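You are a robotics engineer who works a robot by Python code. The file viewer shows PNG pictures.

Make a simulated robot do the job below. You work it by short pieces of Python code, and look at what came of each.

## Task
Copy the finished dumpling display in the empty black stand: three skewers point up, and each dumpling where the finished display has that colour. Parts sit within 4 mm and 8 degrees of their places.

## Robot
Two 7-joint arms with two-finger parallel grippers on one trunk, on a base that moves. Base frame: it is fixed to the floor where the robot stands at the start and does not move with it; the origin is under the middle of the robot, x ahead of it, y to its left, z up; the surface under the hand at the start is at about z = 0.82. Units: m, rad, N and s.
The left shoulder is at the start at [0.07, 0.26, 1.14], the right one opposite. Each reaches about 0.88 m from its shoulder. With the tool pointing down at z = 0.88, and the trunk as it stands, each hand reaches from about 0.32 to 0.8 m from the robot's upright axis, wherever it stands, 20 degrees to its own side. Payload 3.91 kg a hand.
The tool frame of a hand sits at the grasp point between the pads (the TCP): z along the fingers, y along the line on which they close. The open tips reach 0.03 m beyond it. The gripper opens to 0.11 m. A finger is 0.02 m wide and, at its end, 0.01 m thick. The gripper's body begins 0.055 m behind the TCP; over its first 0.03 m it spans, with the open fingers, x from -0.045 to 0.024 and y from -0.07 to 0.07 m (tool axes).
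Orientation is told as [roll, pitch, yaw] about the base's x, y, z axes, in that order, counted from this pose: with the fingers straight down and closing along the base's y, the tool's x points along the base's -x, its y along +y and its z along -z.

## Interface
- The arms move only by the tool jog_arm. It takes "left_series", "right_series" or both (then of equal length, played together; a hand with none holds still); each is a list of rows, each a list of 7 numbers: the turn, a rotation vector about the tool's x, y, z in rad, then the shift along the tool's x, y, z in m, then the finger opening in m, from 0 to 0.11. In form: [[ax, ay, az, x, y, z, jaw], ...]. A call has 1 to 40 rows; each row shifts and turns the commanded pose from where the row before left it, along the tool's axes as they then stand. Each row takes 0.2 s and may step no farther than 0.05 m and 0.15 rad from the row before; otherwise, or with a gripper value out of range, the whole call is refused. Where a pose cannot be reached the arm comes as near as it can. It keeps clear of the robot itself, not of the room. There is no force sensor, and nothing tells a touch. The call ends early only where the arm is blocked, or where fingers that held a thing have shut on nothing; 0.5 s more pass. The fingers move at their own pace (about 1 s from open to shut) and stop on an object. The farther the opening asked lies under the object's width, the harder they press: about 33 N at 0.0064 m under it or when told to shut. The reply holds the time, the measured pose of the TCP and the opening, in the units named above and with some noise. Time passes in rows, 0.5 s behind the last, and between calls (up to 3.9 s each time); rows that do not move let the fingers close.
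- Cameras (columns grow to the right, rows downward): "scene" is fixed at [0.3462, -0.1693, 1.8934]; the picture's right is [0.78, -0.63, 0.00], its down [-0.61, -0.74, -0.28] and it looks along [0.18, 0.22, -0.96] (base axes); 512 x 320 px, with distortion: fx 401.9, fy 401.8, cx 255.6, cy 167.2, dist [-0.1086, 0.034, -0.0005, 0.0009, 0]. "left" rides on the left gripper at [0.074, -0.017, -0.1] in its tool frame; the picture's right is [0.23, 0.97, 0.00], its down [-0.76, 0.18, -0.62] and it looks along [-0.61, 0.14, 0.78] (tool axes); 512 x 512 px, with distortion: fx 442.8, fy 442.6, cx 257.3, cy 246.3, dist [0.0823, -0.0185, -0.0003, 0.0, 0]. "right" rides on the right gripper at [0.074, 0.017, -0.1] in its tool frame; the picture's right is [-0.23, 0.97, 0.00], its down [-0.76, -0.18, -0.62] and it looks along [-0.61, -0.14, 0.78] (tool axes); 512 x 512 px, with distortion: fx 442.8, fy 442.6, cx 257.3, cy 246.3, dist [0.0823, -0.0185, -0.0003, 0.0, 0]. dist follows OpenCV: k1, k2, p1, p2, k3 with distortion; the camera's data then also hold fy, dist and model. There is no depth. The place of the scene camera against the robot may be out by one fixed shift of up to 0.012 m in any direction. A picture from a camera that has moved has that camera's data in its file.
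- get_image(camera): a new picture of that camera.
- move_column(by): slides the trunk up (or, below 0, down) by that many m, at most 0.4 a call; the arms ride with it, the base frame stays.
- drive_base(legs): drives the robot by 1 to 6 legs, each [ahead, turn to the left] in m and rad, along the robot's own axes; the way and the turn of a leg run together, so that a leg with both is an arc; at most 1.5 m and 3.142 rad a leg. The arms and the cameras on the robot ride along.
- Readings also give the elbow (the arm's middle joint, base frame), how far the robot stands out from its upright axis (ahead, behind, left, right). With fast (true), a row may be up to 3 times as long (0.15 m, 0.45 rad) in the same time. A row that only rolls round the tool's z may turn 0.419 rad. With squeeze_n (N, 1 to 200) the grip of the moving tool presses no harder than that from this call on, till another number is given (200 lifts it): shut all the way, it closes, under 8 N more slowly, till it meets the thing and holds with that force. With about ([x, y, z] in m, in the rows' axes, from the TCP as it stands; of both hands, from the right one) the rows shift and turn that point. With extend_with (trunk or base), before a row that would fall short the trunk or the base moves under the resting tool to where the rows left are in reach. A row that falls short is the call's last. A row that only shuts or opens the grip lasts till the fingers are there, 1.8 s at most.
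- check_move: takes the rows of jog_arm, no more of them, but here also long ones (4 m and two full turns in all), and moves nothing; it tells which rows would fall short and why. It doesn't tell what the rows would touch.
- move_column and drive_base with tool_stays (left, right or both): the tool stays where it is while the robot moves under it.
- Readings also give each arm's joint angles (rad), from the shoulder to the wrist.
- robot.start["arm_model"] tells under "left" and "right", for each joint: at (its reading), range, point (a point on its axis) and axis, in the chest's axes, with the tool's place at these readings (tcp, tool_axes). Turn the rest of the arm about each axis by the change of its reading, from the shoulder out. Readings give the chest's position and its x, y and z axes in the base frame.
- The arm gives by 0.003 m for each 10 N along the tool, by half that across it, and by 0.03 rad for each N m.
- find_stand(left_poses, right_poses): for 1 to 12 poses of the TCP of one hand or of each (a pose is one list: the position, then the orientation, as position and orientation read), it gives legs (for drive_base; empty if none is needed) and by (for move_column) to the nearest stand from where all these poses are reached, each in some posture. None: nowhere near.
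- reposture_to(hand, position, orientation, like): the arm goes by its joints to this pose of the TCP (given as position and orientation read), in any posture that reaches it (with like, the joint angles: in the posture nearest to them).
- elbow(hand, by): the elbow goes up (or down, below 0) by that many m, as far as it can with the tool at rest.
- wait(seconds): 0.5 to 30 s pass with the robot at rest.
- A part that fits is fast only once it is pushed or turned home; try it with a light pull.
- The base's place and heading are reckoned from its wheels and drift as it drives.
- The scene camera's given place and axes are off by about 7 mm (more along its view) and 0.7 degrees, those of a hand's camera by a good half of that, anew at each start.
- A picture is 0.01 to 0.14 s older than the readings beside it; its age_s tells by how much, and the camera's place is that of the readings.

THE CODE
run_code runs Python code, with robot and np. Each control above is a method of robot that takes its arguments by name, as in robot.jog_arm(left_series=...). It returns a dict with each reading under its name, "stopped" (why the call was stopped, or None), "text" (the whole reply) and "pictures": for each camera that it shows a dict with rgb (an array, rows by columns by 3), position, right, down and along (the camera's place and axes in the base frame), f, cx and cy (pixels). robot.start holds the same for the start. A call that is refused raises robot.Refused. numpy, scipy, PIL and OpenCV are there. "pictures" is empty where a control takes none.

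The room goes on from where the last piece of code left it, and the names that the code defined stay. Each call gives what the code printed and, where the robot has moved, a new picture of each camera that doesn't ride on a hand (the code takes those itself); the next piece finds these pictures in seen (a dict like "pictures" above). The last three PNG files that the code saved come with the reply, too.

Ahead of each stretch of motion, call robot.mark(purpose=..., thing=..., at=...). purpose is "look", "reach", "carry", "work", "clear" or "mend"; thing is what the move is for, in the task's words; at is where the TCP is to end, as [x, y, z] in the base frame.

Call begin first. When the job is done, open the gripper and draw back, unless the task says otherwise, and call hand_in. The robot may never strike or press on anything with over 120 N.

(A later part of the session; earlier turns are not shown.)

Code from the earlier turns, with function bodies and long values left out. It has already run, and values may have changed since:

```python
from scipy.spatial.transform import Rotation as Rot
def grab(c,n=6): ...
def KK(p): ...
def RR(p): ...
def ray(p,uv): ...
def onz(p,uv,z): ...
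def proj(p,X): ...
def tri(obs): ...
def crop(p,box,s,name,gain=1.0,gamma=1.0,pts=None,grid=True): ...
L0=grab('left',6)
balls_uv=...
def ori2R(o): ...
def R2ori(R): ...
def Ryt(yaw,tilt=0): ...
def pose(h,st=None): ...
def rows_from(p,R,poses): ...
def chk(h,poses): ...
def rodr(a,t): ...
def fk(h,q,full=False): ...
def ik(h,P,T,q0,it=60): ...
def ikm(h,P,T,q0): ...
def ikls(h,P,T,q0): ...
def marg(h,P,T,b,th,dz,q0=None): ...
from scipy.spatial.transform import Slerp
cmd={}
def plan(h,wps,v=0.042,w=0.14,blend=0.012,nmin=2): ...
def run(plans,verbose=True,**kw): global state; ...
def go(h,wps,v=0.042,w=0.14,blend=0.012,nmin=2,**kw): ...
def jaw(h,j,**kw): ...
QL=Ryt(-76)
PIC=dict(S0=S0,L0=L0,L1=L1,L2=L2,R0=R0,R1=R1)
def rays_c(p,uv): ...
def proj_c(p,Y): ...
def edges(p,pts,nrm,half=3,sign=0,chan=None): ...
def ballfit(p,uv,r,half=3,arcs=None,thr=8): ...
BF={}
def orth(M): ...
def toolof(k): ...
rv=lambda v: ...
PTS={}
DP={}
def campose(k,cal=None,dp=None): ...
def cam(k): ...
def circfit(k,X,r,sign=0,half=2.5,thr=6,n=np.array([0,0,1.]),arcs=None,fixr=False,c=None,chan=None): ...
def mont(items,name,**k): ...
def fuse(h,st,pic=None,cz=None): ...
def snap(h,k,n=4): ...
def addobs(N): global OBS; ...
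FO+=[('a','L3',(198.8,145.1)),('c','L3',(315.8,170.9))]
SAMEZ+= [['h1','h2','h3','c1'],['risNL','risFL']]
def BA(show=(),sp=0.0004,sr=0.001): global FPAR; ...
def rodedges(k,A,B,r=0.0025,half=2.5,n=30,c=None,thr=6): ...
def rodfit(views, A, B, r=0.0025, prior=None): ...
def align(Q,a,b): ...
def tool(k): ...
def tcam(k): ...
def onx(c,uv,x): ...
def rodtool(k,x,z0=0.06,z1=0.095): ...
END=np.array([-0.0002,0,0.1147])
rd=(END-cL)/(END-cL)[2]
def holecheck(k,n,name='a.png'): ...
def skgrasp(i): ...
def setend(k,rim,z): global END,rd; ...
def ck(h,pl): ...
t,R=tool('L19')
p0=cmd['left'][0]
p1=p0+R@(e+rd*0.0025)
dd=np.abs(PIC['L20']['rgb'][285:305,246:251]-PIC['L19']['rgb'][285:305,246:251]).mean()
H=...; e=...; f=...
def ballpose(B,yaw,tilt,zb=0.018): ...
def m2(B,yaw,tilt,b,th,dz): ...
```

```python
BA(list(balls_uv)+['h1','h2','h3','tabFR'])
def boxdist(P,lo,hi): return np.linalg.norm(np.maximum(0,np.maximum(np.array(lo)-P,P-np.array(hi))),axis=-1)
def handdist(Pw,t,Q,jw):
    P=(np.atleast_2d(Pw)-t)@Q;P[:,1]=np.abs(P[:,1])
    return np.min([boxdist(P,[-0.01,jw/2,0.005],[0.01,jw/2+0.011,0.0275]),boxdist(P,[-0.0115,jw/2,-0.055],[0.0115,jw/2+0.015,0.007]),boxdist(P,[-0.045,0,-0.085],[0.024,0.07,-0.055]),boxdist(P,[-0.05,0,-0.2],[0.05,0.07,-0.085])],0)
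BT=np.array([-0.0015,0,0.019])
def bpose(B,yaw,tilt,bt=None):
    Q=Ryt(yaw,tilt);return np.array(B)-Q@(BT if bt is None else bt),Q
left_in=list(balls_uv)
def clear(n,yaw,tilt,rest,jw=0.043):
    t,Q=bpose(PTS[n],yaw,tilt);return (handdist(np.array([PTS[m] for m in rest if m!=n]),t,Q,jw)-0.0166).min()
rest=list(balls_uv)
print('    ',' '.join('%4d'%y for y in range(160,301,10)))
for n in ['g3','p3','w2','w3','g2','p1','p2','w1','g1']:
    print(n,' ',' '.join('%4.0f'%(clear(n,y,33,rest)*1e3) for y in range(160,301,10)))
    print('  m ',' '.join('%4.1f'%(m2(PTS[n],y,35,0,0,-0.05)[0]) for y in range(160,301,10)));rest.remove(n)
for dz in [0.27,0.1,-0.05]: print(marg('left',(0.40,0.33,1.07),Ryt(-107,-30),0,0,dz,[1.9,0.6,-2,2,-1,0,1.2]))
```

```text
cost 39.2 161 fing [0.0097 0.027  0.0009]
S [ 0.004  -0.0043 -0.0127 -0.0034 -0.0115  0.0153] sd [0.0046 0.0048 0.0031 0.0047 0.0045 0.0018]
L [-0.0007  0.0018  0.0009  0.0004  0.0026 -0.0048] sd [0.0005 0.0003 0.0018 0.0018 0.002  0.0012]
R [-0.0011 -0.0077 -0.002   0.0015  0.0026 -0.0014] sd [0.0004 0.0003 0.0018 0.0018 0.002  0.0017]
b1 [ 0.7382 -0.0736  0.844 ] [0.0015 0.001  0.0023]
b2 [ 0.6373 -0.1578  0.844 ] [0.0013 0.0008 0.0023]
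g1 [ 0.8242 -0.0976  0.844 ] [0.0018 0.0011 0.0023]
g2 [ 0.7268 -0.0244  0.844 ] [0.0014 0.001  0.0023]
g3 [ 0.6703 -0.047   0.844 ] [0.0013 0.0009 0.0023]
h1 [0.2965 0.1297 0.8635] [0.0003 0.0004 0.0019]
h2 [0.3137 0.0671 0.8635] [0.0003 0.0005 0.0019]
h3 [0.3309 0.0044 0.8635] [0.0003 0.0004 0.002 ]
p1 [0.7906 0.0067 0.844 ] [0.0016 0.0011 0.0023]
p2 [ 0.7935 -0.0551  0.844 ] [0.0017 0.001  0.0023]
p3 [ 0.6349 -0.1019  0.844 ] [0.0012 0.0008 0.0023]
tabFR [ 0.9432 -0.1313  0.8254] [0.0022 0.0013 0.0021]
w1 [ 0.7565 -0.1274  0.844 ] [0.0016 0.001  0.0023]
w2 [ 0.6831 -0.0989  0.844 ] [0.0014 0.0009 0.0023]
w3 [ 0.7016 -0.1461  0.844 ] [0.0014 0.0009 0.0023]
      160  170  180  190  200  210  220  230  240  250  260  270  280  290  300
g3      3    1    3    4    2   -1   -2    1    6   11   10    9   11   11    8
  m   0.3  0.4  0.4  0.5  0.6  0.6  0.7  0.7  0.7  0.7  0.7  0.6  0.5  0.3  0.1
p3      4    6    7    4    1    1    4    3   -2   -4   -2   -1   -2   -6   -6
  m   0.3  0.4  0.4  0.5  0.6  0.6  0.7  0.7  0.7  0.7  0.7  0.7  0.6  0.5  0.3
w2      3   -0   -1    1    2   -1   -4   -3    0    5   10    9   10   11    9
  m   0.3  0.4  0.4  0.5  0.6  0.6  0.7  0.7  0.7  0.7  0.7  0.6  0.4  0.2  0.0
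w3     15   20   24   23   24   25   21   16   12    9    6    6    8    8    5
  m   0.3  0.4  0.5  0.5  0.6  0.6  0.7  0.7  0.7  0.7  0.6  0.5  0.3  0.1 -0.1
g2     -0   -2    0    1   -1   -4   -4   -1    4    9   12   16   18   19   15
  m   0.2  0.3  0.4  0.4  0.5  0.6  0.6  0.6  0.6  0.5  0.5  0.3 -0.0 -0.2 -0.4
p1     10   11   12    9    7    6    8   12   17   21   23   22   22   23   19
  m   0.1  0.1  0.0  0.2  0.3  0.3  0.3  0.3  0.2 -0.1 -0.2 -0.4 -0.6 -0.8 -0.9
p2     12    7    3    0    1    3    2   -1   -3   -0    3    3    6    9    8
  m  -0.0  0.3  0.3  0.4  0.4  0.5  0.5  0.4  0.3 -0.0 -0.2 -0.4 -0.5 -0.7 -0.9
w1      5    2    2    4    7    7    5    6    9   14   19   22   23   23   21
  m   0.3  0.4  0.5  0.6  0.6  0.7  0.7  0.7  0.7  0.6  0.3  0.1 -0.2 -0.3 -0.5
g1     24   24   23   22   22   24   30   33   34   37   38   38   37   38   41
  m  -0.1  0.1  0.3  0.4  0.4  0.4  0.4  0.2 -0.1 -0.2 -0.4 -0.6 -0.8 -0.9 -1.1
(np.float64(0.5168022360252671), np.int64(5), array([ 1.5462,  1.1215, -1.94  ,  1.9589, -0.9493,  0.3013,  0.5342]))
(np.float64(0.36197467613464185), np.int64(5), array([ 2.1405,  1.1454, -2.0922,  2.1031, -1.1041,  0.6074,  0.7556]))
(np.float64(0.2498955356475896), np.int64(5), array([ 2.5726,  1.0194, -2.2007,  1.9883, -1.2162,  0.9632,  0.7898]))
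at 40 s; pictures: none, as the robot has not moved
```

```python
robot.mark(purpose='clear',thing='third skewer',at=[0.40,0.33,1.07])
p=cmd['left'][0].copy()
run({'left':[(p+[0,0,0.004],QL,0.0),(p+[0,0,0.004],QL,0.024)]})
pl=plan('left',[(p+QL[:,0]*0.025+[0,0,0.07],QL,0.05),((0.40,0.33,1.07),Ryt(-107,-30),0.11)],blend=0.015);tx=ck('left',pl);print(tx);assert 'every row' in tx
run({'left':pl});snap('left','L22');crop(PIC['L22'],(0,0,512,512),2,'a.png',gamma=0.8)
G,QG=bpose(PTS['g3'],280,33)
robot.mark(purpose='reach',thing='green dumpling on the tray',at=list(G))
pl=plan('right',[(G+[0,0,0.32+0.12],QG,0.07)]);tx=ck('right',pl);print(tx);assert 'every row' in tx
run({'right':pl});snap('right','R2');crop(PIC['R2'],(0,0,512,512),2,'b.png',pts=proj(cam('R2'),[PTS[n] for n in balls_uv]))
```

```text
left 2 rows; t 41.0 pos [0.2967 0.1289 0.9462] err mm [-1.6 -1.   1.3] rot err [ 0.004  0.003 -0.003] grip 0.0245 q [1.295, 0.201, -2.126, 2.154, -1.196, -0.553, 2.166] chest [0.0003, 0.001, 1.4105] stopped None
every row is in reach
left 9 rows; t 43.5 pos [0.3984 0.3283 1.0707] err mm [-1.6 -1.7  0.7] rot err [ 0.002  0.001 -0.   ] grip 0.1074 q [1.574, 1.121, -1.97, 1.974, -0.937, 0.302, 0.548] chest [0.0, -0.0009, 1.4074] stopped None
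L22 fused [0.3982 0.3283 1.0705] -cmd mm [-1.8 -1.7  0.5] [ 0.0016  0.0012 -0.0004] cz 1.4076
every row is in reach
right 13 rows; t 46.6 pos [ 0.6689 -0.0533  1.3029] err mm [-3.   2.7  2.1] rot err [-0.001  0.005  0.001] grip 0.0699 q [1.885, 0.07, -2.0, 0.754, -1.093, 0.991, -2.379] chest [-0.0, -0.0007, 1.4101] stopped None
R2 fused [ 0.6692 -0.0537  1.3021] -cmd mm [-2.7  2.2  1.4] [-0.0016  0.0042  0.0001] cz 1.4104
at 47 s; pictures: scene, a.png, b.png
```

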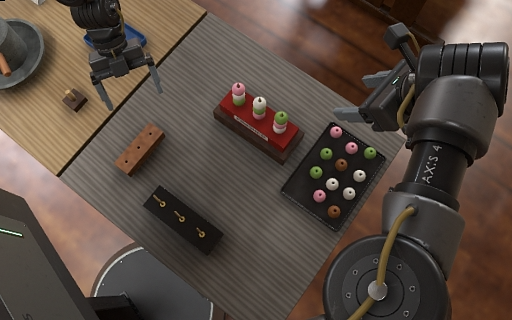

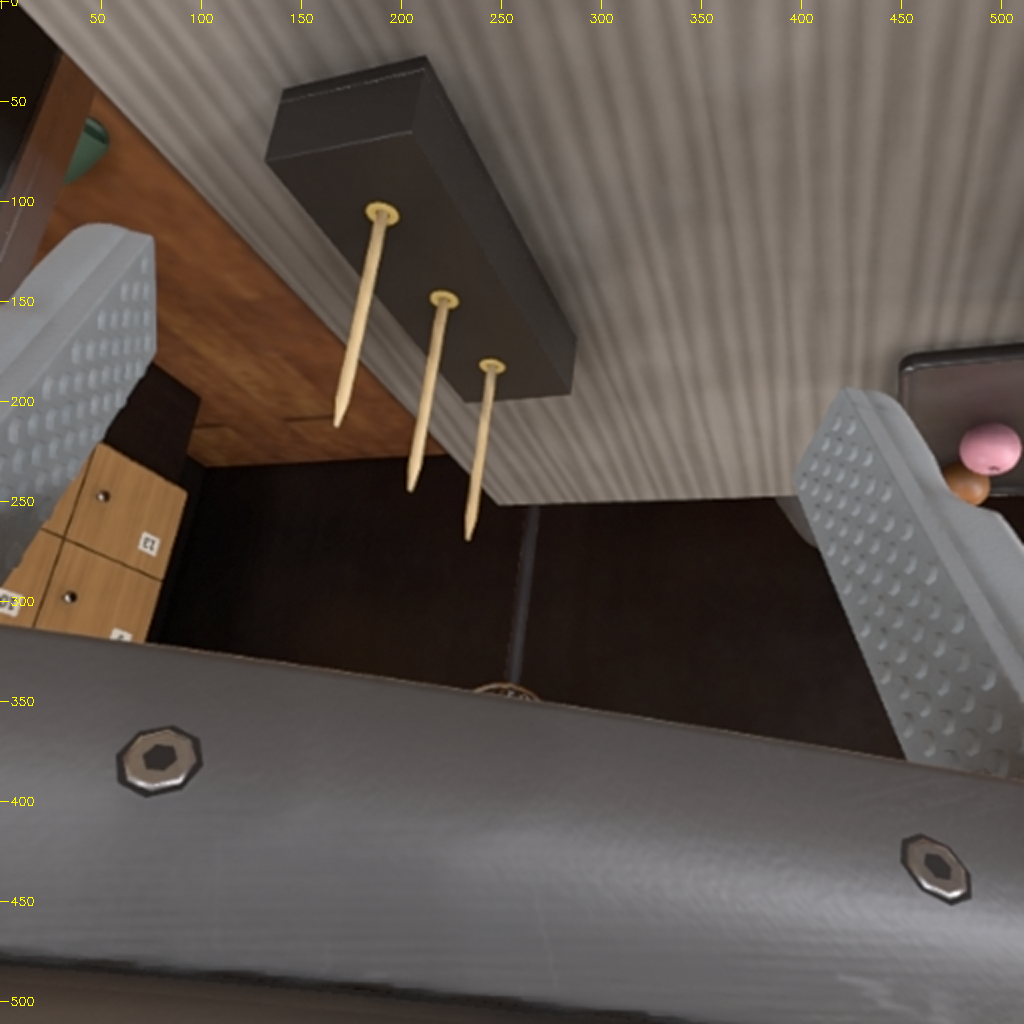

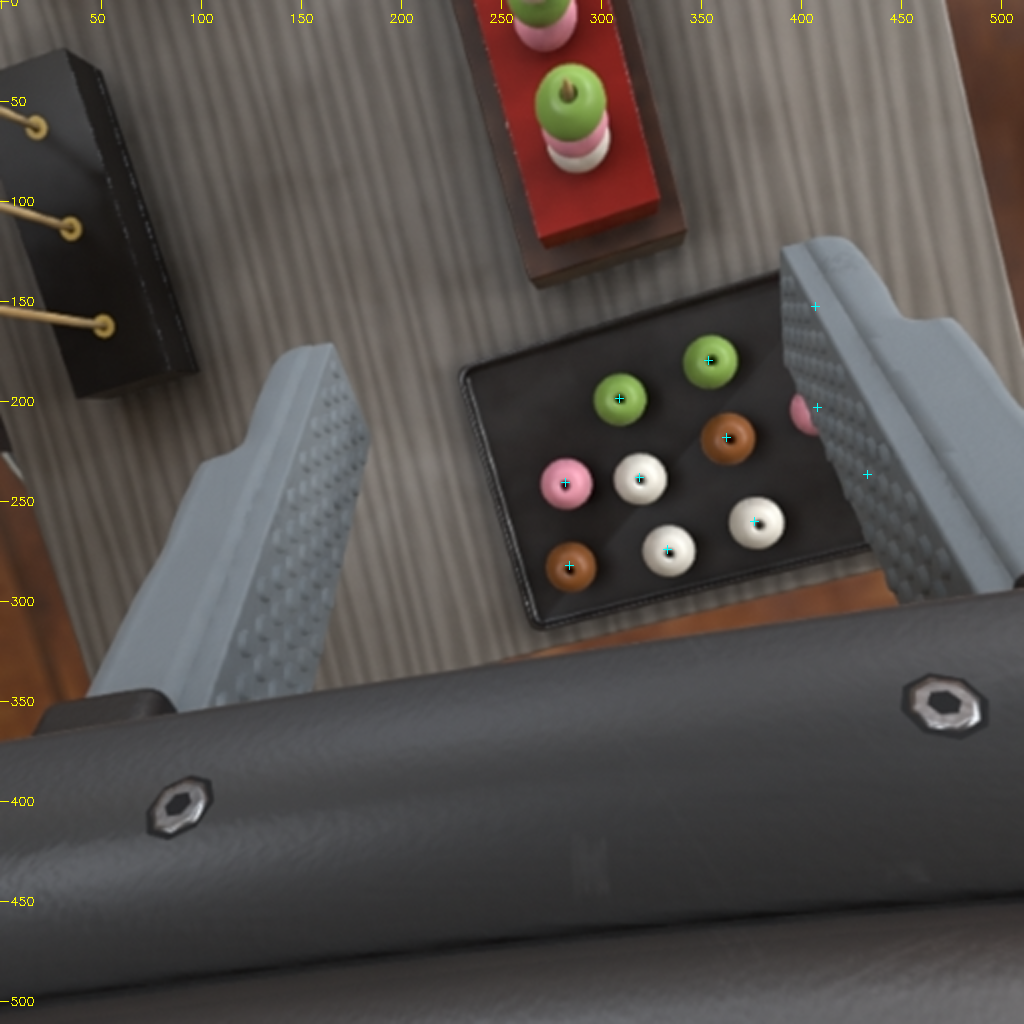

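```python
PIC['S1']=grab('scene',8)
state=robot.move_column(by=-0.32,tool_stays='left');print(state['text'])
cmd['right'][0]=cmd['right'][0]+[0,0,-0.32]
snap('right','R3');crop(PIC['R3'],(0,0,512,512),2,'b.png',pts=proj(cam('R3'),[PTS[n] for n in balls_uv]))
snap('left','L23');crop(PIC['L23'],(120,20,300,290),4,'a.png',pts=proj(cam('L23'),[PTS[n] for n in ['h1','h2','h3','c1','c4']]))
```

```text
time: 51.9
left_position: [0.3985, 0.3286, 1.0711]
left_orientation: [-0.004, -0.524, -1.864]
left_grip_width: 0.1074
left_joint angles: [2.32, 1.072, -1.806, 1.976, -1.459, 0.913, 0.759]
left_elbow: [0.2271, 0.5794, 1.226]
right_position: [0.6703, -0.0546, 0.982]
right_orientation: [-0.004, 0.576, -1.399]
right_grip_width: 0.0699
right_joint angles: [1.883, 0.068, -1.997, 0.747, -1.101, 0.99, -2.388]
right_elbow: [0.4365, -0.2604, 1.1964]
trunk travel left (down, up): [-0.6, 0.34]
robot x, y, heading: [-0.0042, -0.0008, 0.002]
stands out: [0.746, 0.284, 0.653, 0.34]
chest position: [0.001, -0.0007, 1.0909]
chest axes: [[1.0, 0.0, -0.0002], [0.0, 1.0, -0.0001], [0.0002, 0.0001, 1.0]]
R3 fused [ 0.6699 -0.0549  0.9825] -cmd mm [-1.9  1.1  1.8] [-0.0018  0.0027  0.0001] cz 1.0908
L23 fused [0.3981 0.3287 1.0709] -cmd mm [-1.9 -1.3  0.9] [0.0008 0.0031 0.0017] cz 1.0905
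at 52 s; pictures: scene, b.png, a.png
```

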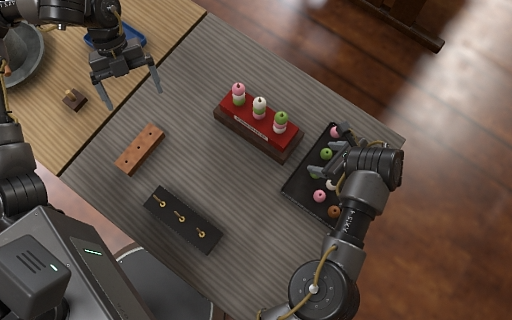

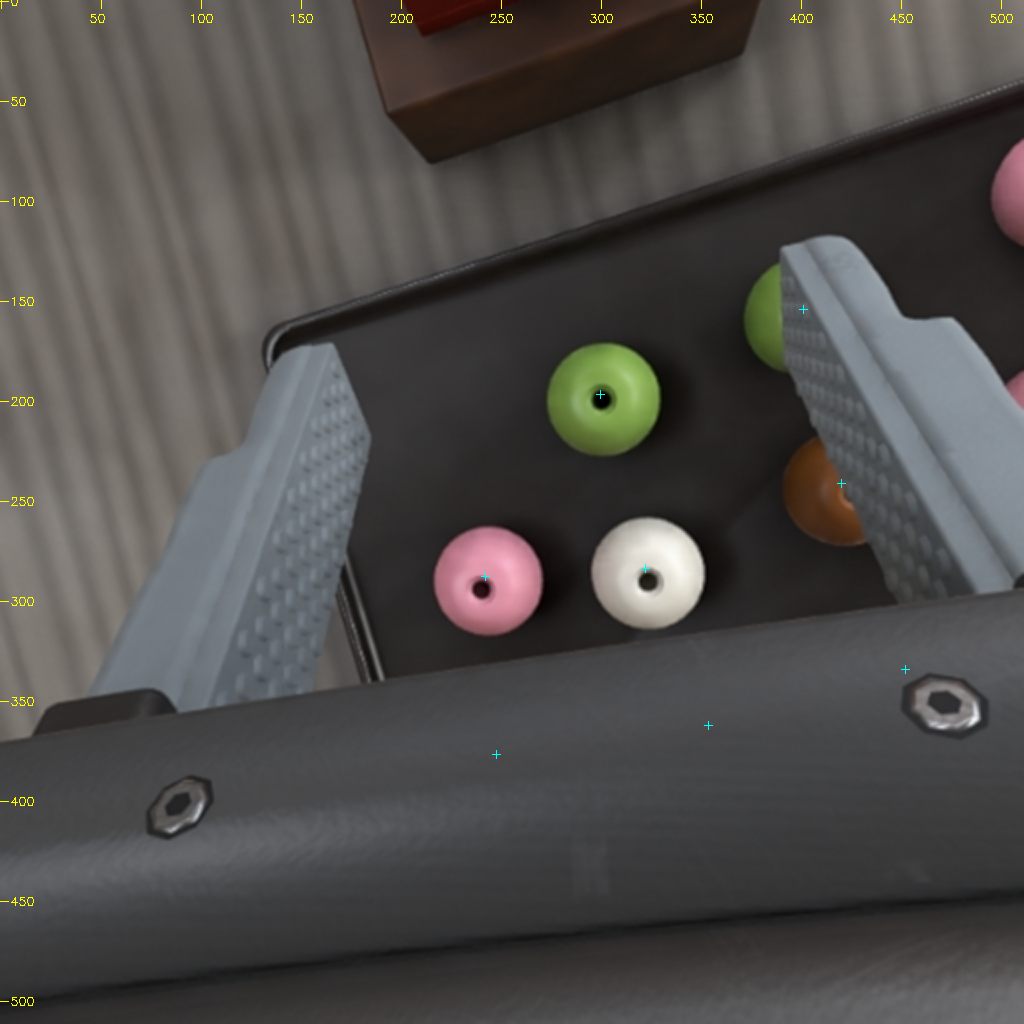

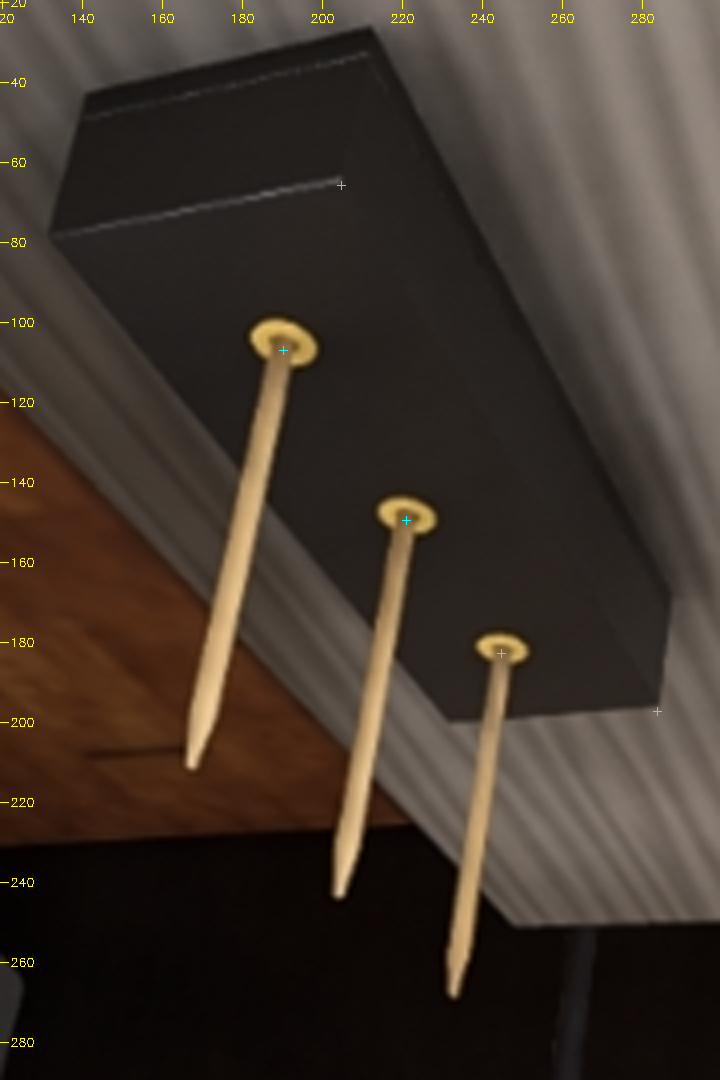

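```python
def addball(n,k,arcs=None,sd=0.3,X=None,half=4):
    c=cam(k);X=PTS[n] if X is None else X;r=0.0163/np.linalg.norm(X-c['position'])*c['f']
    f=ballfit(PIC[k],proj(c,X),r,half,arcs);f=ballfit(PIC[k],f['uv'],f['a']*c['f']/f['d'][2]**1.5,2,arcs);BF[n,k]=f;addobs([(n,k,tuple(f['uv']),sd)]);return f
for n in ['g3','g2','b1','w2','p3','b2','w3','w1']: addball(n,'R2',half=2.5)
for n in ['g3','w2','p3']: addball(n,'R3')
N=[]
for k in ['R2','L22','L23']:
    for n in ['h1','h2','h3']:
        f=circfit(k,PTS[n],0.007,-1,3);N.append((n,k,tuple(f['uv']),0.3))
N+=[('risNRb','R2',(268,143.3)),('risNRb','R3',(215.3,81.3)),('s1','L23',(167.2,210.9)),('s2','L23',(204,243.3)),('s3','L23',(232.8,268)),('s1','L22',(168.3,212.7)),('s2','L22',(204.8,245)),('s3','L22',(233.7,269.7))]
for i in '123': N.append(('s'+i,'S1',tuple(proj(cam('S1'),PTS['h'+i]+[0,0,0.1055])),1))
f=ballfit(PIC['R2'],(285,50.5),18,3);N.append(('dg','R2',tuple(f['uv']),0.3));BF['dg','R2']=f
f=ballfit(PIC['S0'],(280.8,117.3),6.7,2);N.append(('dg','S0',tuple(f['uv']),0.3))
F3=[('a','R3',(166,171)),('b','R3',(185.3,218.5)),('c','R3',(389.8,123.7))]
mont(N+F3,'a.png')
```

```text
at 52 s; pictures: a.png
```

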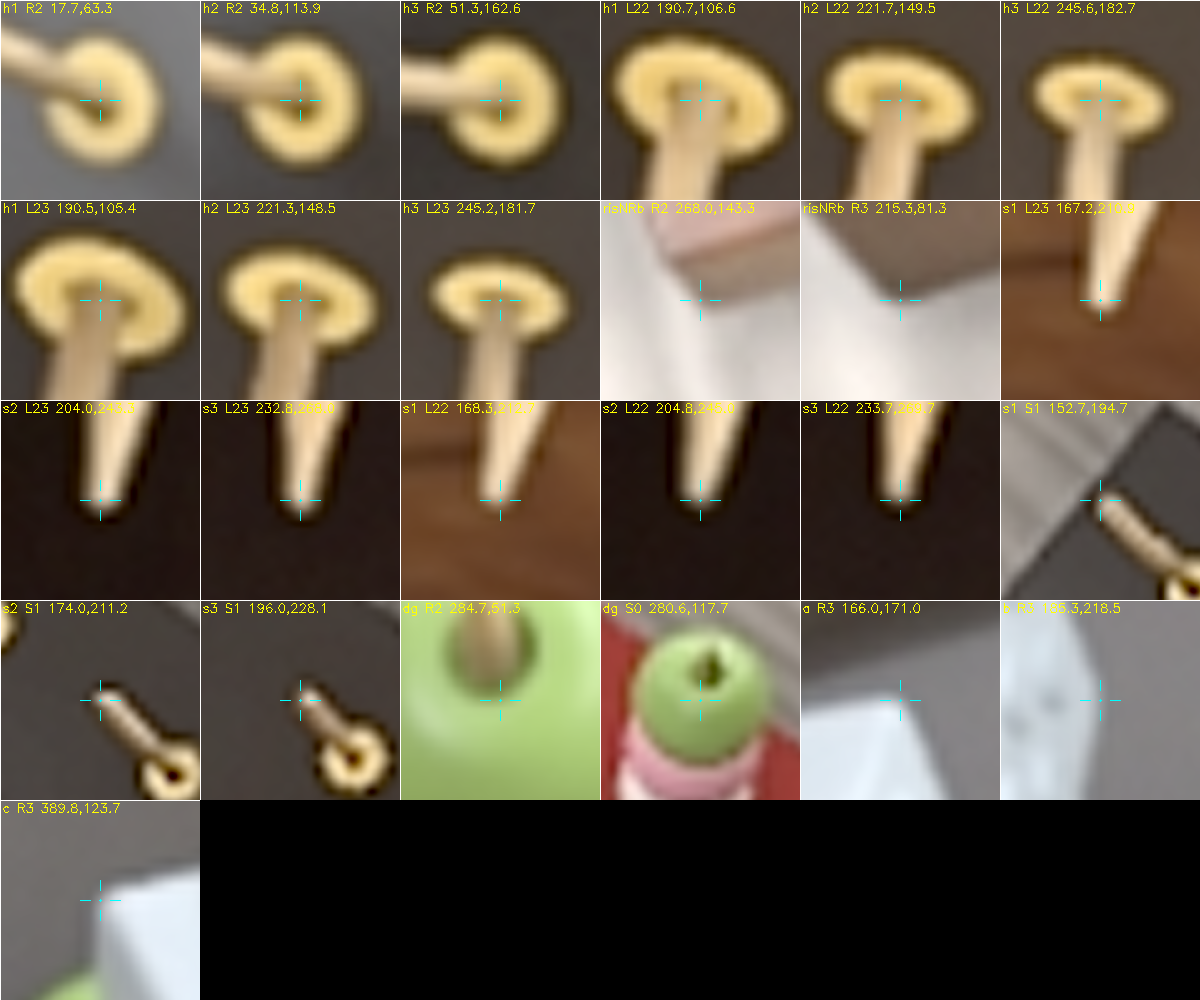

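```python
addobs(N);addobs([('risNRb','R2',(268.3,144.3)),('risNRb','R3',(215,81.7)),('s1','S1',(152.7,194.2),0.5),('s2','S1',(173.9,210.6),0.5),('s3','S1',(196.1,227.4),0.5),('s1','L23',(167.2,211.7)),('s2','L23',(204,244)),('s3','L23',(232.8,268.9)),('s1','L22',(167.9,213.3)),('s2','L22',(204.5,245.4)),('s3','L22',(233.4,270.2))])
FO+=[('a','R3',(166,170.6)),('b','R3',(185.3,218.5)),('c','R3',(389.8,122.6))]
SAMEZ.append(['dp','dg'])
BA(list(balls_uv)+['h1','h2','h3','s1','s2','s3','tabFR','dp','dg','redNL'])
for (n,k),f in BF.items():
    if k in['R2','R3']: print(n,k,round(np.linalg.norm(PTS[n]-campose(k)[0])*np.sin(f['a'])*2e3,2),round(f['res'],2))
for n in ['g3','w2','p3']:
    f=circfit('R3',PTS[n]+[0,0,0.0145],0.0035,1,1.5);print(n,f['X']-PTS[n],f['r'])
crop(PIC['R3'],(205,160,365,325),6,'a.png')
print(tri([(cam('S0'),(238,82.8)),(cam('L0'),(146,145.3))]))
for uv,r,arc in [((172,82),25,[(200,360)]),((165.5,98),27,[(200,380)])]:
    f=ballfit(L0,uv,r,3,arc);d=ray(cam('L0'),f['uv']);c=campose('L0')[0];s=((PTS['dp']-c)[:2]@d[:2])/(d[:2]@d[:2]);print(c+s*d,2e3*s*np.sin(f['a']))
```

```text
cost 46.6 223 fing [0.0098 0.0291 0.0009]
S [ 0.0032 -0.0024 -0.0136 -0.0055 -0.012   0.0145] sd [0.0034 0.0037 0.0019 0.0036 0.0033 0.0013]
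L [-0.0006  0.0018  0.003   0.0007  0.0021 -0.0047] sd [0.0004 0.0002 0.0008 0.0012 0.0016 0.001 ]
R [-0.0012 -0.0075 -0.0001  0.0035  0.0025 -0.002 ] sd [0.0003 0.0002 0.0009 0.001  0.0012 0.0012]
b1 [ 0.7388 -0.0739  0.8414] [0.0005 0.0006 0.0011]
b2 [ 0.6377 -0.1584  0.8414] [0.0004 0.0005 0.0011]
dg [0.6487 0.0917 0.9842] [0.0004 0.0006 0.0015]
dp [0.6144 0.2165 0.9842] [0.0007 0.0004 0.0015]
g1 [ 0.8248 -0.0981  0.8414] [0.0008 0.0007 0.0011]
g2 [ 0.7272 -0.0248  0.8414] [0.0005 0.0006 0.0011]
g3 [ 0.6705 -0.0475  0.8414] [0.0003 0.0005 0.0011]
h1 [0.2965 0.1297 0.8614] [0.0002 0.0003 0.0009]
h2 [0.3137 0.067  0.8614] [0.0002 0.0003 0.0009]
h3 [0.3309 0.0044 0.8614] [0.0003 0.0003 0.0009]
p1 [0.7911 0.0063 0.8414] [0.0007 0.0007 0.0011]
p2 [ 0.794  -0.0555  0.8414] [0.0007 0.0007 0.0011]
p3 [ 0.6352 -0.1024  0.8414] [0.0004 0.0004 0.001 ]
redNL [0.5704 0.2468 0.9109] [0.0007 0.0006 0.0012]
s1 [0.2966 0.1308 0.968 ] [0.0005 0.0011 0.001 ]
s2 [0.3137 0.0685 0.9681] [0.0005 0.0012 0.001 ]
s3 [0.3318 0.0055 0.9683] [0.0005 0.0012 0.0011]
tabFR [ 0.944  -0.1318  0.8228] [0.0012 0.001  0.0011]
w1 [ 0.7572 -0.1279  0.8414] [0.0005 0.0006 0.0011]
w2 [ 0.6835 -0.0993  0.8414] [0.0004 0.0005 0.0011]
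w3 [ 0.7021 -0.1467  0.8414] [0.0005 0.0005 0.0011]
g3 R2 33.45 0.09
g2 R2 33.29 0.0
b1 R2 33.37 0.09
w2 R2 33.52 0.1
p3 R2 33.49 0.09
b2 R2 33.21 0.1
w3 R2 33.4 0.09
w1 R2 33.47 0.09
g3 R3 33.02 0.09
w2 R3 33.12 0.1
p3 R3 33.09 0.1
dg R2 33.02 0.09
g3 [-0.0001  0.      0.0145] 0.002671352174606119
w2 [-0.0001  0.0003  0.0145] 0.0027097095133522763
p3 [0.0002 0.0004 0.0145] 0.002696181151049873
(array([0.6157, 0.2163, 1.015 ]), [array([ 0., -0.]), array([-0. , -0.2])])
[0.6144 0.2166 0.9266] 33.02112745921698
[0.6144 0.2166 0.9556] 33.005418336023325
at 52 s; pictures: a.png
```

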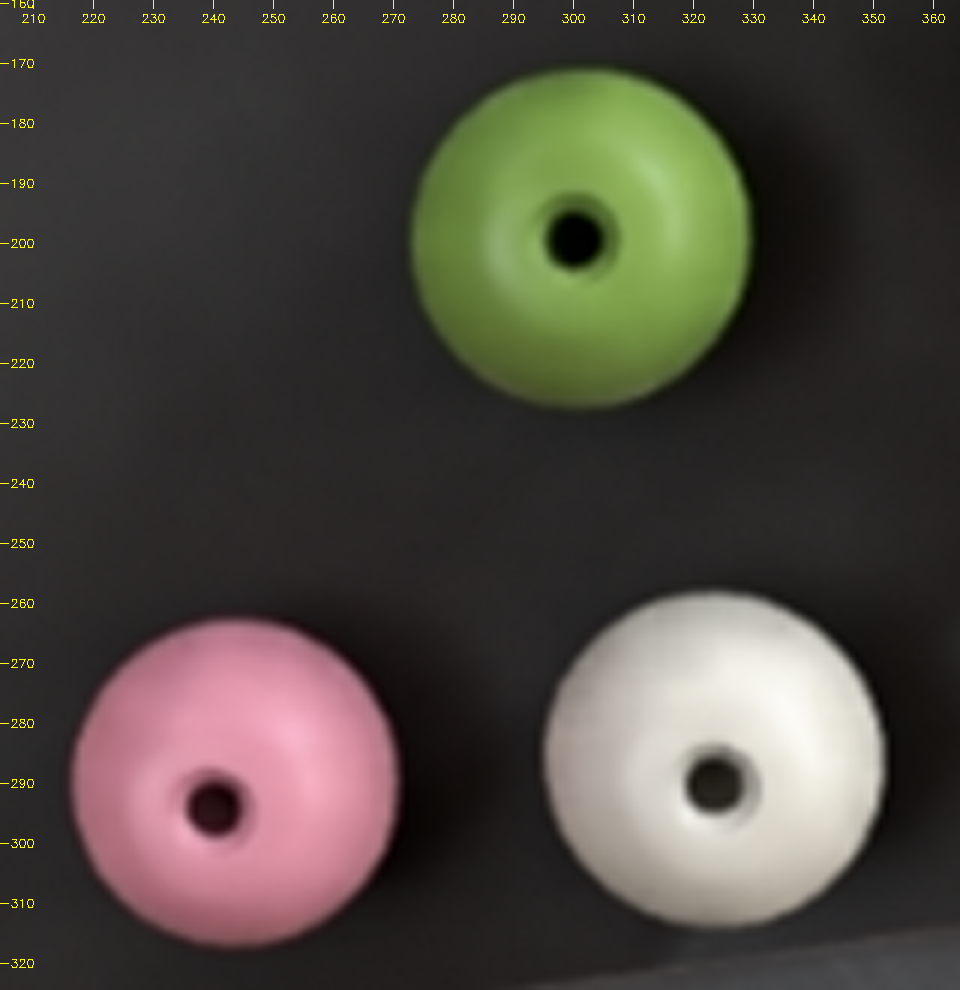

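```python
BT=np.array([-0.0012,0,0.0208]);RB=0.01652
cnt=[3,23]
def rs():
    cnt[0]+=1;k='R%d'%cnt[0];snap('right',k);return k
def ls():
    cnt[1]+=1;k='L%d'%cnt[1];q=grab('left',4);q['tool']=PIC['L23']['tool'];DP[k]=DP['L23'];PIC[k]=q;return k
def ballintool(k,X,arcs=None,half=5):
    c=tcam(k);D=np.linalg.norm(X-c['position'])
    f=ballfit(PIC[k],proj(c,X),RB/D*c['f']*1.02,half,arcs);f=ballfit(PIC[k],f['uv'],f['a']*c['f']/f['d'][2]**1.5,2.5,arcs)
    return c['position']+RR(c)@f['d']*RB/np.sin(f['a']),f
G,QG=bpose(PTS['g3'],280,33)
go('right',[(G+[0.0015,-0.001,0.03],QG,0.044),(G+[0.0015,-0.001,-0.0005],QG,0.044,0.02)])
k=rs();t,R=tool(k);X=R.T@(PTS['g3']-t);B,f=ballintool(k,X,half=7);print(X,B,f['res'],len(f['E']))
crop(PIC[k],(130,60,450,330),3,'a.png',pts=f['E'])
```

```text
right 6 rows; t 53.5 pos [ 0.6719 -0.0572  0.86  ] err mm [-1.9  1.5  1. ] rot err [-0.001  0.003  0.001] grip 0.0454 q [1.679, 0.106, -1.965, 0.791, -0.967, 0.815, -2.391] chest [0.0009, -0.0007, 1.0909] stopped None
R4 fused [ 0.6714 -0.0571  0.8603] -cmd mm [-2.4  1.6  1.3] [-0.0019  0.0022  0.0014] cz 1.0909
[-0.0022  0.0009  0.021 ] [-0.0028  0.0002  0.0225] 0.0949124524043842 90
at 54 s; pictures: scene, a.png
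```

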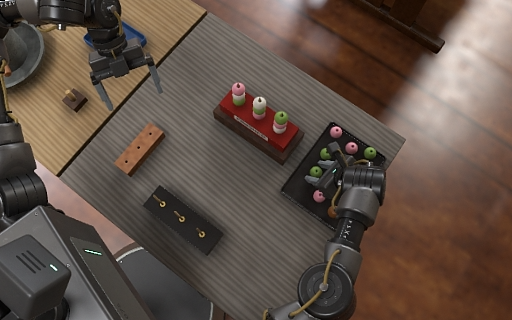

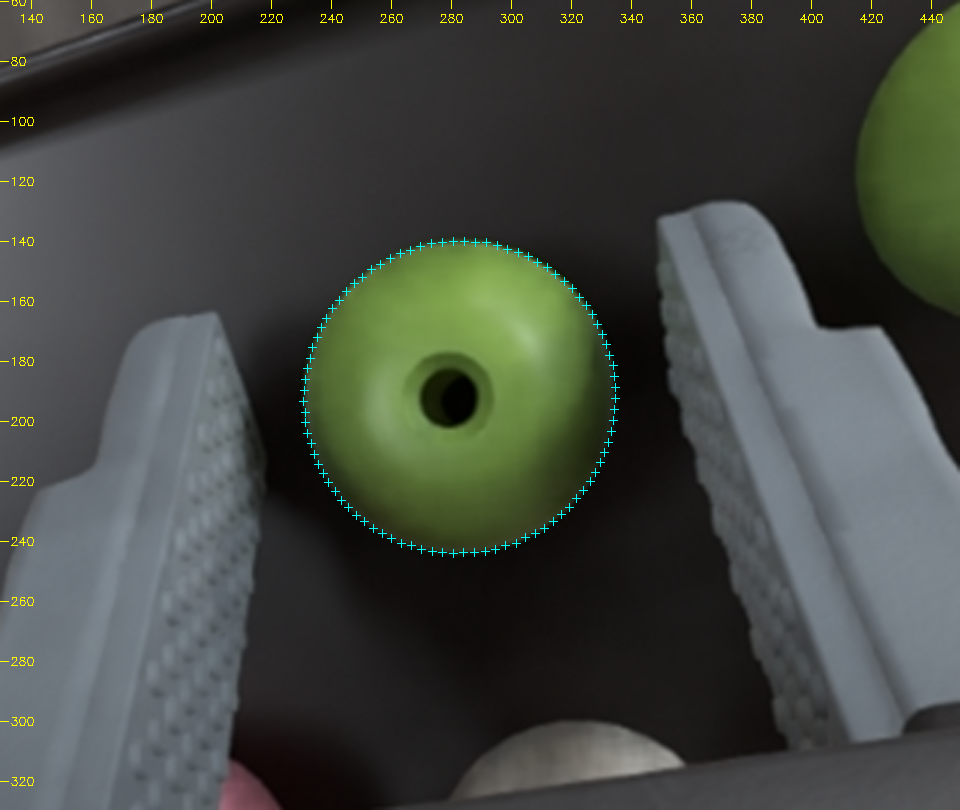

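```python
addobs([('g3',k,tuple(f['uv']),0.3)])
def held(k,X=None,up=None,D=None):
    # ball centre and hole axis in the tool frame
    c=tcam(k);B,f=ballintool(k,BT if X is None else X,arcs=[(35,130),(215,315)],half=8)
    d=B-c['position'];B=c['position']+d*0.993
    if D: B=c['position']+d/np.linalg.norm(d)*D
    up=tool(k)[1].T@[0,0,1] if up is None else up
    g=circfit(k,B+up*0.0125,0.0028,1,5,n=up,c=c,thr=5);g=circfit(k,g['X'],0.0028,1,2,n=up,c=c,thr=5)
    a=g['X']-B;a/=np.linalg.norm(a)
    print(k,'ball',(B*1e3).round(2),'axis',a,'axis in base',tool(k)[1]@a,'hole r',round(g['r']*1e3,2),'res',round(f['res'],2),round(g['res'],2))
    return B,a,np.r_[f['E'],g['E']]
B0,a0,_=held(k)
jaw('right',0.02,squeeze_n=10)
k=rs();B1,a1,E=held(k);crop(PIC[k],(190,110,380,270),4,'a.png',pts=E)
assert 0.029<state['right_grip_width']<0.035
DISP=np.array([PTS['dg']+(PTS['dp']-PTS['dg'])*s+[0,0,z] for s in [0,.5,1] for z in [-0.058,-0.029,0,0.02]])
def pathclear(pl):
    sk=np.array([PTS['s'+i]-[0,0,z] for i in '123' for z in [0,0.02,0.04]])
    red=np.array([PTS['redFR']+(np.array([0.6215,0.047,0.911])-PTS['redFR'])*s for s in np.linspace(0,1,5)]+[(0.61+0.1*s,0.026+0.027*s,0.871) for s in np.linspace(0,1,6)])
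    o=[min((handdist(P,t,Q,max(j,0.033))-r).min() for t,Q,j in pl) for P,r in [(DISP,0.0165),(red,0),(sk,0.0025)]];print('clear mm display, base, skewers',np.round(np.array(o)*1e3));return min(o)
def carry(i,layer,colour,B,a,yaw,gap=0.010,off=(0,0,0)):
    Q=Ryt(yaw,33);Q=align(Q,Q@a,PTS['s'+i]-PTS['h'+i])
    seat=PTS['h'+i]+[0,0,0.0145+0.029*layer]
    robot.mark(purpose='carry',thing='%s dumpling onto the %s skewer'%(colour,{'1':'left','2':'middle','3':'right'}[i]),at=[float(x) for x in seat-Q@B])
    hov=PTS['s'+i]+[0,0,0.0145+gap]-Q@B+off;p,Q0,j=cmd['right']
    u=(p-hov)*[1,1,0];L=np.linalg.norm(u);u/=L
    sl=Slerp([0,1],Rot.from_matrix([Q0,Q]))
    pl=plan('right',[(p+[0,0,0.045],Q0,j,0.03),(hov+u*L*0.6+[0,-0.01,0.005],sl(0.45).as_matrix(),j),(hov+u*0.025+[0,0,0.018],Q,j),(hov,Q,j,0.016)],blend=0.015)
    assert pathclear(pl)>0.012;tx=ck('right',pl);assert 'every row' in tx,tx
    run({'right':pl})
up0=tool('R4')[1].T@[0,0,1];AX=up0+(a1-a0);AX/=np.linalg.norm(AX)
if np.linalg.norm(a1-a0)<0.05:
    carry('1',0,'green',B1,AX,358,gap=0.012)
    k=rs();B2,a2,E=held(k);crop(PIC[k],(190,110,380,270),5,'b.png',pts=[proj(cam(k),PTS['s1'])])
    kl=ls();crop(PIC[kl],(60,20,400,360),3,'c.png',gamma=0.8)
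```

```text
R4 ball [-2.37  0.26 21.71] axis [ 0.5458 -0.007  -0.8379] axis in base [-0.0049  0.002   1.    ] hole r 2.85 res 0.09 0.03
right 1 rows; t 55.1 pos [ 0.6715 -0.0568  0.8597] err mm [-2.3  1.9  0.7] rot err [-0.003  0.002 -0.   ] grip 0.0311 q [1.679, 0.106, -1.963, 0.792, -0.969, 0.812, -2.389] chest [0.0009, -0.0006, 1.0909] stopped None
R5 fused [ 0.671  -0.0568  0.8601] -cmd mm [-2.7  1.9  1.1] [-0.0035  0.0022  0.0001] cz 1.0907
R5 ball [-2.61 -0.05 21.18] axis [ 0.5447 -0.0055 -0.8386] axis in base [-0.0033  0.0026  1.    ] hole r 2.85 res 0.1 0.0
clear mm display, base, skewers [68. 55. 21.]
right 16 rows; t 58.6 pos [0.3029 0.1331 1.0141] err mm [-3.   2.3  0.4] rot err [ 0.003 -0.002 -0.005] grip 0.0311 q [2.133, -0.257, -1.719, 1.541, -0.951, 1.08, -2.585] chest [0.0001, -0.0001, 1.0896] stopped None
R6 fused [0.3032 0.1329 1.0152] -cmd mm [-2.8  2.1  1.5] [ 0.0012 -0.0037 -0.0028] cz 1.0901
R6 ball [-2.71 -0.08 21.29] axis [ 0.5446 -0.0022 -0.8387] axis in base [-0.0055  0.008   1.    ] hole r 2.9 res 0.1 0.02
at 59 s; pictures: scene, a.png, b.png, c.png
```

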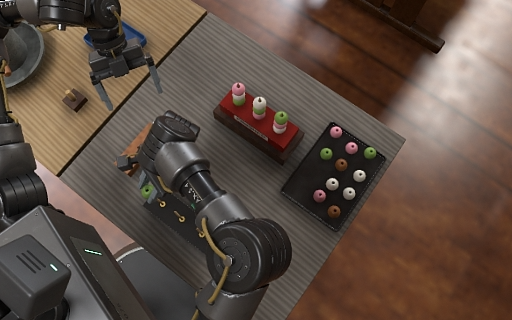

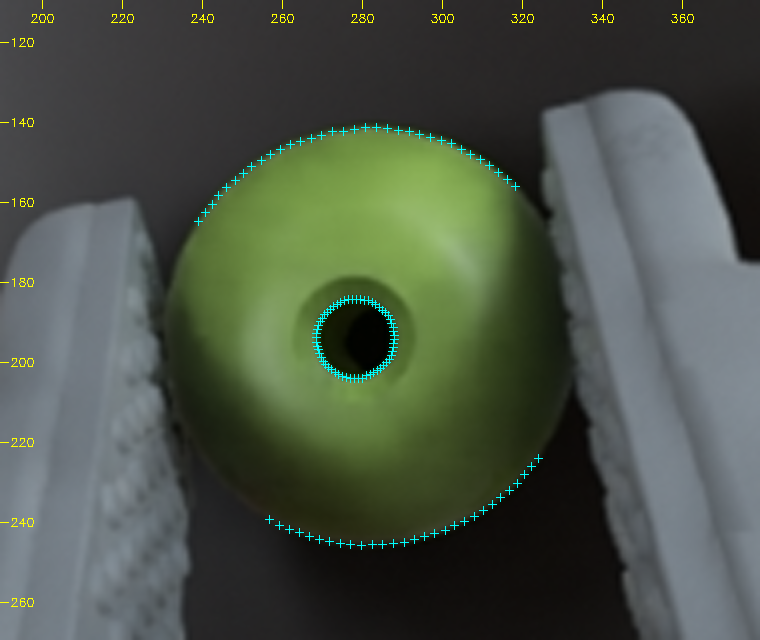

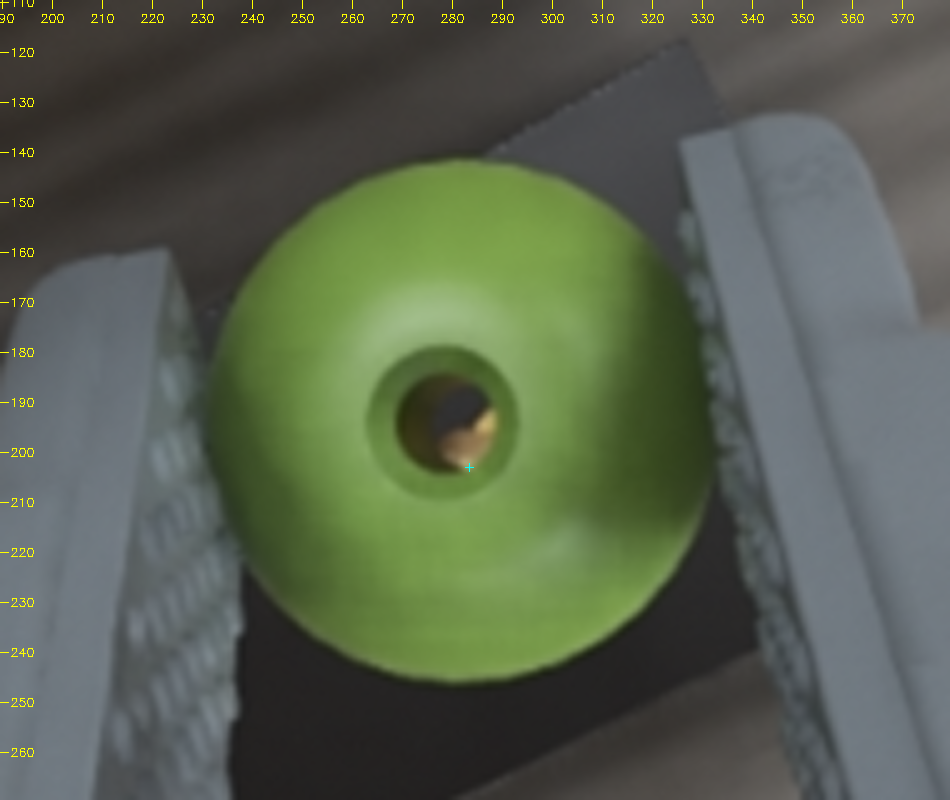

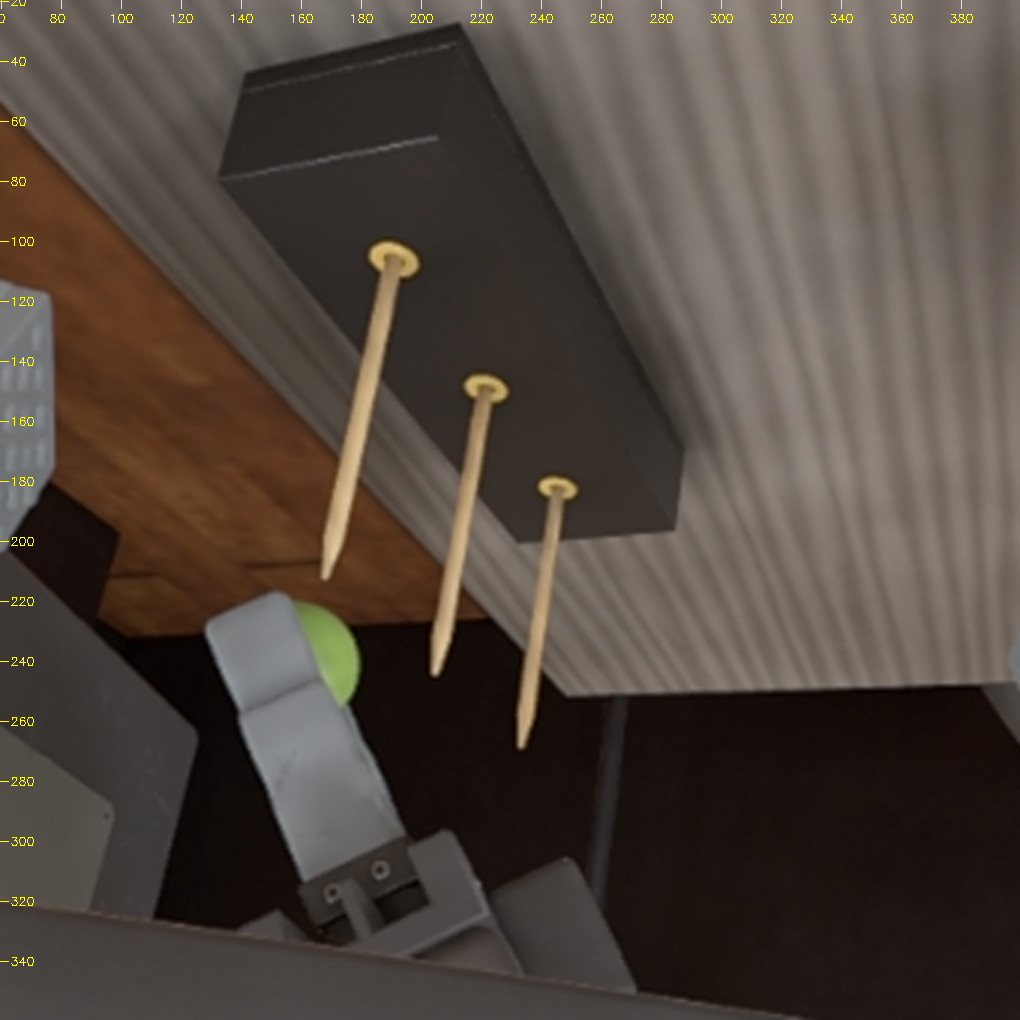

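```python
def tipview(k,i,B,a,name='a.png'):
    t,R=tool(k);T=R.T@(PTS['s'+i]-t);want=B+a*((T-B)@a);c=tcam(k)
    print('pred tip',proj(c,T).round(1),'wanted',proj(c,want).round(1),'offset base mm',(R@(T-want)*1e3).round(1),'gap',round(((B-T)@a-0.0145)*1e3,1))
    u,v=np.round(proj(c,B+a*0.0125)).astype(int);crop(PIC[k],(u-20,v-20,u+20,v+20),16,name,gamma=0.8,pts=[proj(c,T),proj(c,want)])
tipview(k,'1',B2,a2)
crop(PIC[k],(0,0,512,400),2,'b.png',gamma=0.7,pts=proj(cam(k),[PTS[n] for n in ['s2','s3','h2','h3','c1','c3','c4']]))
```

```text
pred tip [283.5 202.9] wanted [287.  195.4] offset base mm [ 2.5 -1.9  0. ] gap 13.3
at 59 s; pictures: a.png, b.png
```

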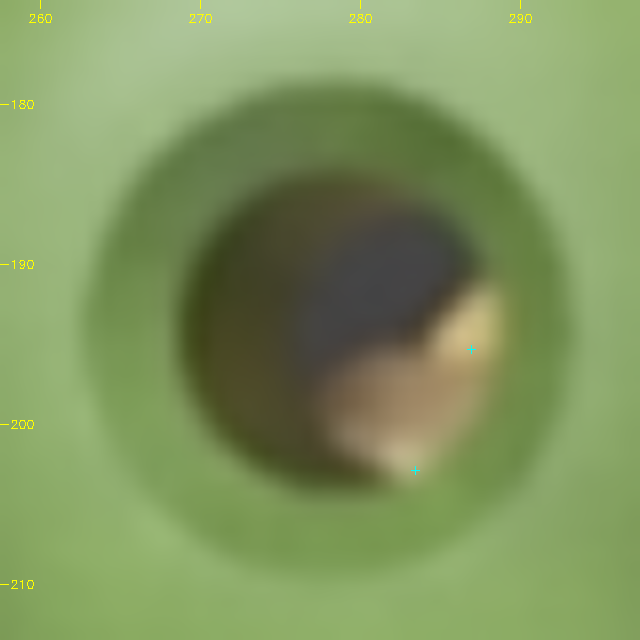

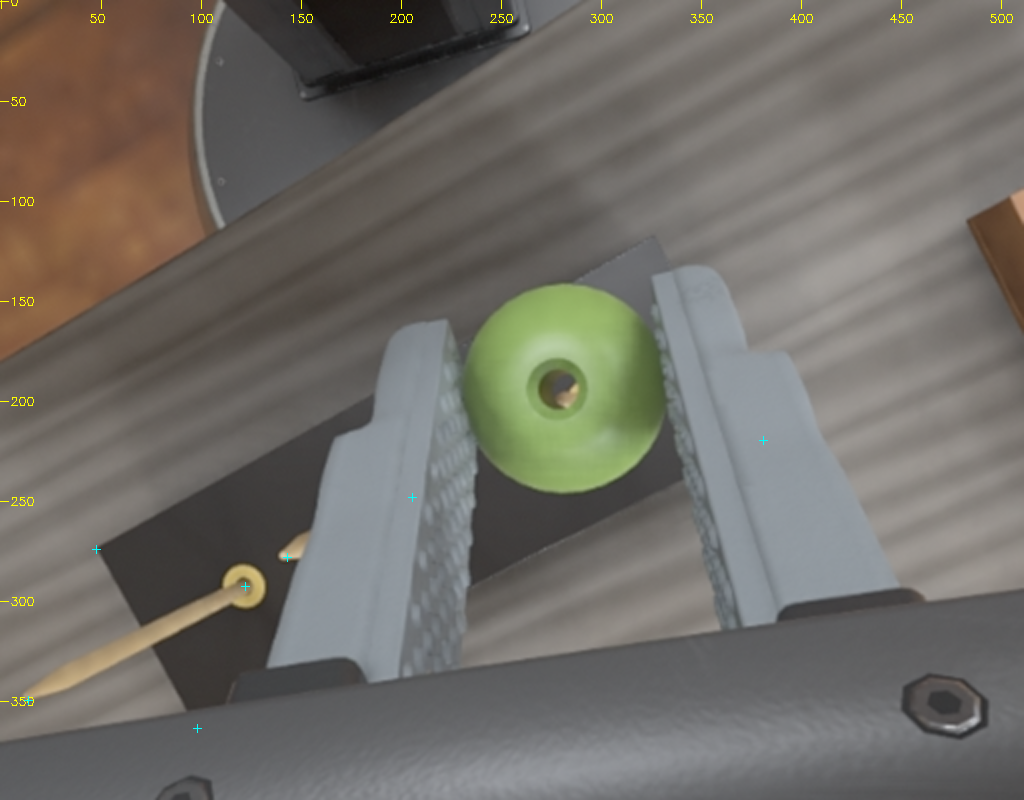

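```python
N=[('s1',k,(282.5,202.6),0.7),('s2',k,(141,277.3),0.6),('s3',k,(12,348.2),0.7),('h3',k,tuple(circfit(k,PTS['h3'],0.007,-1,3)['uv']),0.3)]
mont(N,'c.png',cols=4);addobs(N);BA(['s1','s2','s3','h1','h2','h3'])
def thread(i,k,B,a,zc,tipuv=None):
    t,R=tool(k);T=PTS['s'+i] if tipuv is None else onz(cam(k),tipuv,PTS['s'+i][2])
    Bw=t+R@B;aw=R@a;d=T-(Bw-aw*0.0145);print('to tip mm',(d*1e3).round(1))
    p,Q,j=cmd['right'];p1=p+d*[1,1,0]+[0,0,min(d[2]+0.005,-0.001)]
    lean=(PTS['h'+i]-PTS['s'+i]);lean=lean/abs(lean[2])
    p2=p+d+[0,0,-0.012];p3=p+d+lean*(T[2]-zc)+[0,0,-0.0145]
    go('right',[(p1,Q,j,0.006),(p2,Q,j,0.007),(p3,Q,j,0.014)],v=0.008,blend=0.001)
thread('1',k,B2,a2,0.948)
k=rs();B3,a3,E=held(k,B2);crop(PIC[k],(190,110,380,270),5,'a.png')
kl=ls();crop(PIC[kl],(60,20,400,360),3,'b.png',gamma=0.8)
```

```text
cost 48.1 233 fing [0.0098 0.0287 0.0009]
S [ 0.0028 -0.0035 -0.0137 -0.0045 -0.0124  0.0144] sd [0.0033 0.0032 0.0017 0.0031 0.0031 0.0012]
L [-0.0006  0.0018  0.0027  0.0008  0.0019 -0.0045] sd [0.0004 0.0002 0.0006 0.0012 0.0015 0.001 ]
R [-0.0012 -0.0074 -0.0004  0.0038  0.0028 -0.0019] sd [0.0003 0.0002 0.0007 0.0009 0.001  0.0011]
h1 [0.2965 0.1297 0.8617] [0.0002 0.0003 0.0007]
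h2 [0.3136 0.067  0.8617] [0.0002 0.0003 0.0007]
h3 [0.3308 0.0043 0.8618] [0.0002 0.0003 0.0008]
s1 [0.2966 0.1307 0.9683] [0.0003 0.0004 0.0007]
s2 [0.3135 0.0678 0.9682] [0.0003 0.0004 0.0008]
s3 [0.3315 0.0051 0.9684] [0.0003 0.0006 0.0009]
to tip mm [  2.5  -2.3 -13. ]
right 8 rows; t 60.7 pos [0.3061 0.1293 0.9657] err mm [-2.3  1.1 -0.2] rot err [ 0.003 -0.002 -0.005] grip 0.0311 q [2.046, -0.262, -1.772, 1.578, -0.922, 0.979, -2.587] chest [0.0004, -0.0004, 1.0896] stopped None
R7 fused [0.3064 0.1297 0.9661] -cmd mm [-2.   1.5  0.2] [ 0.0014 -0.003  -0.0039] cz 1.0893
R7 ball [-2.78 -0.05 21.01] axis [ 0.5473 -0.002  -0.837 ] axis in base [-0.0079  0.0081  0.9999] hole r 2.93 res 0.1 0.03
at 61 s; pictures: scene, c.png, a.png, b.png
```

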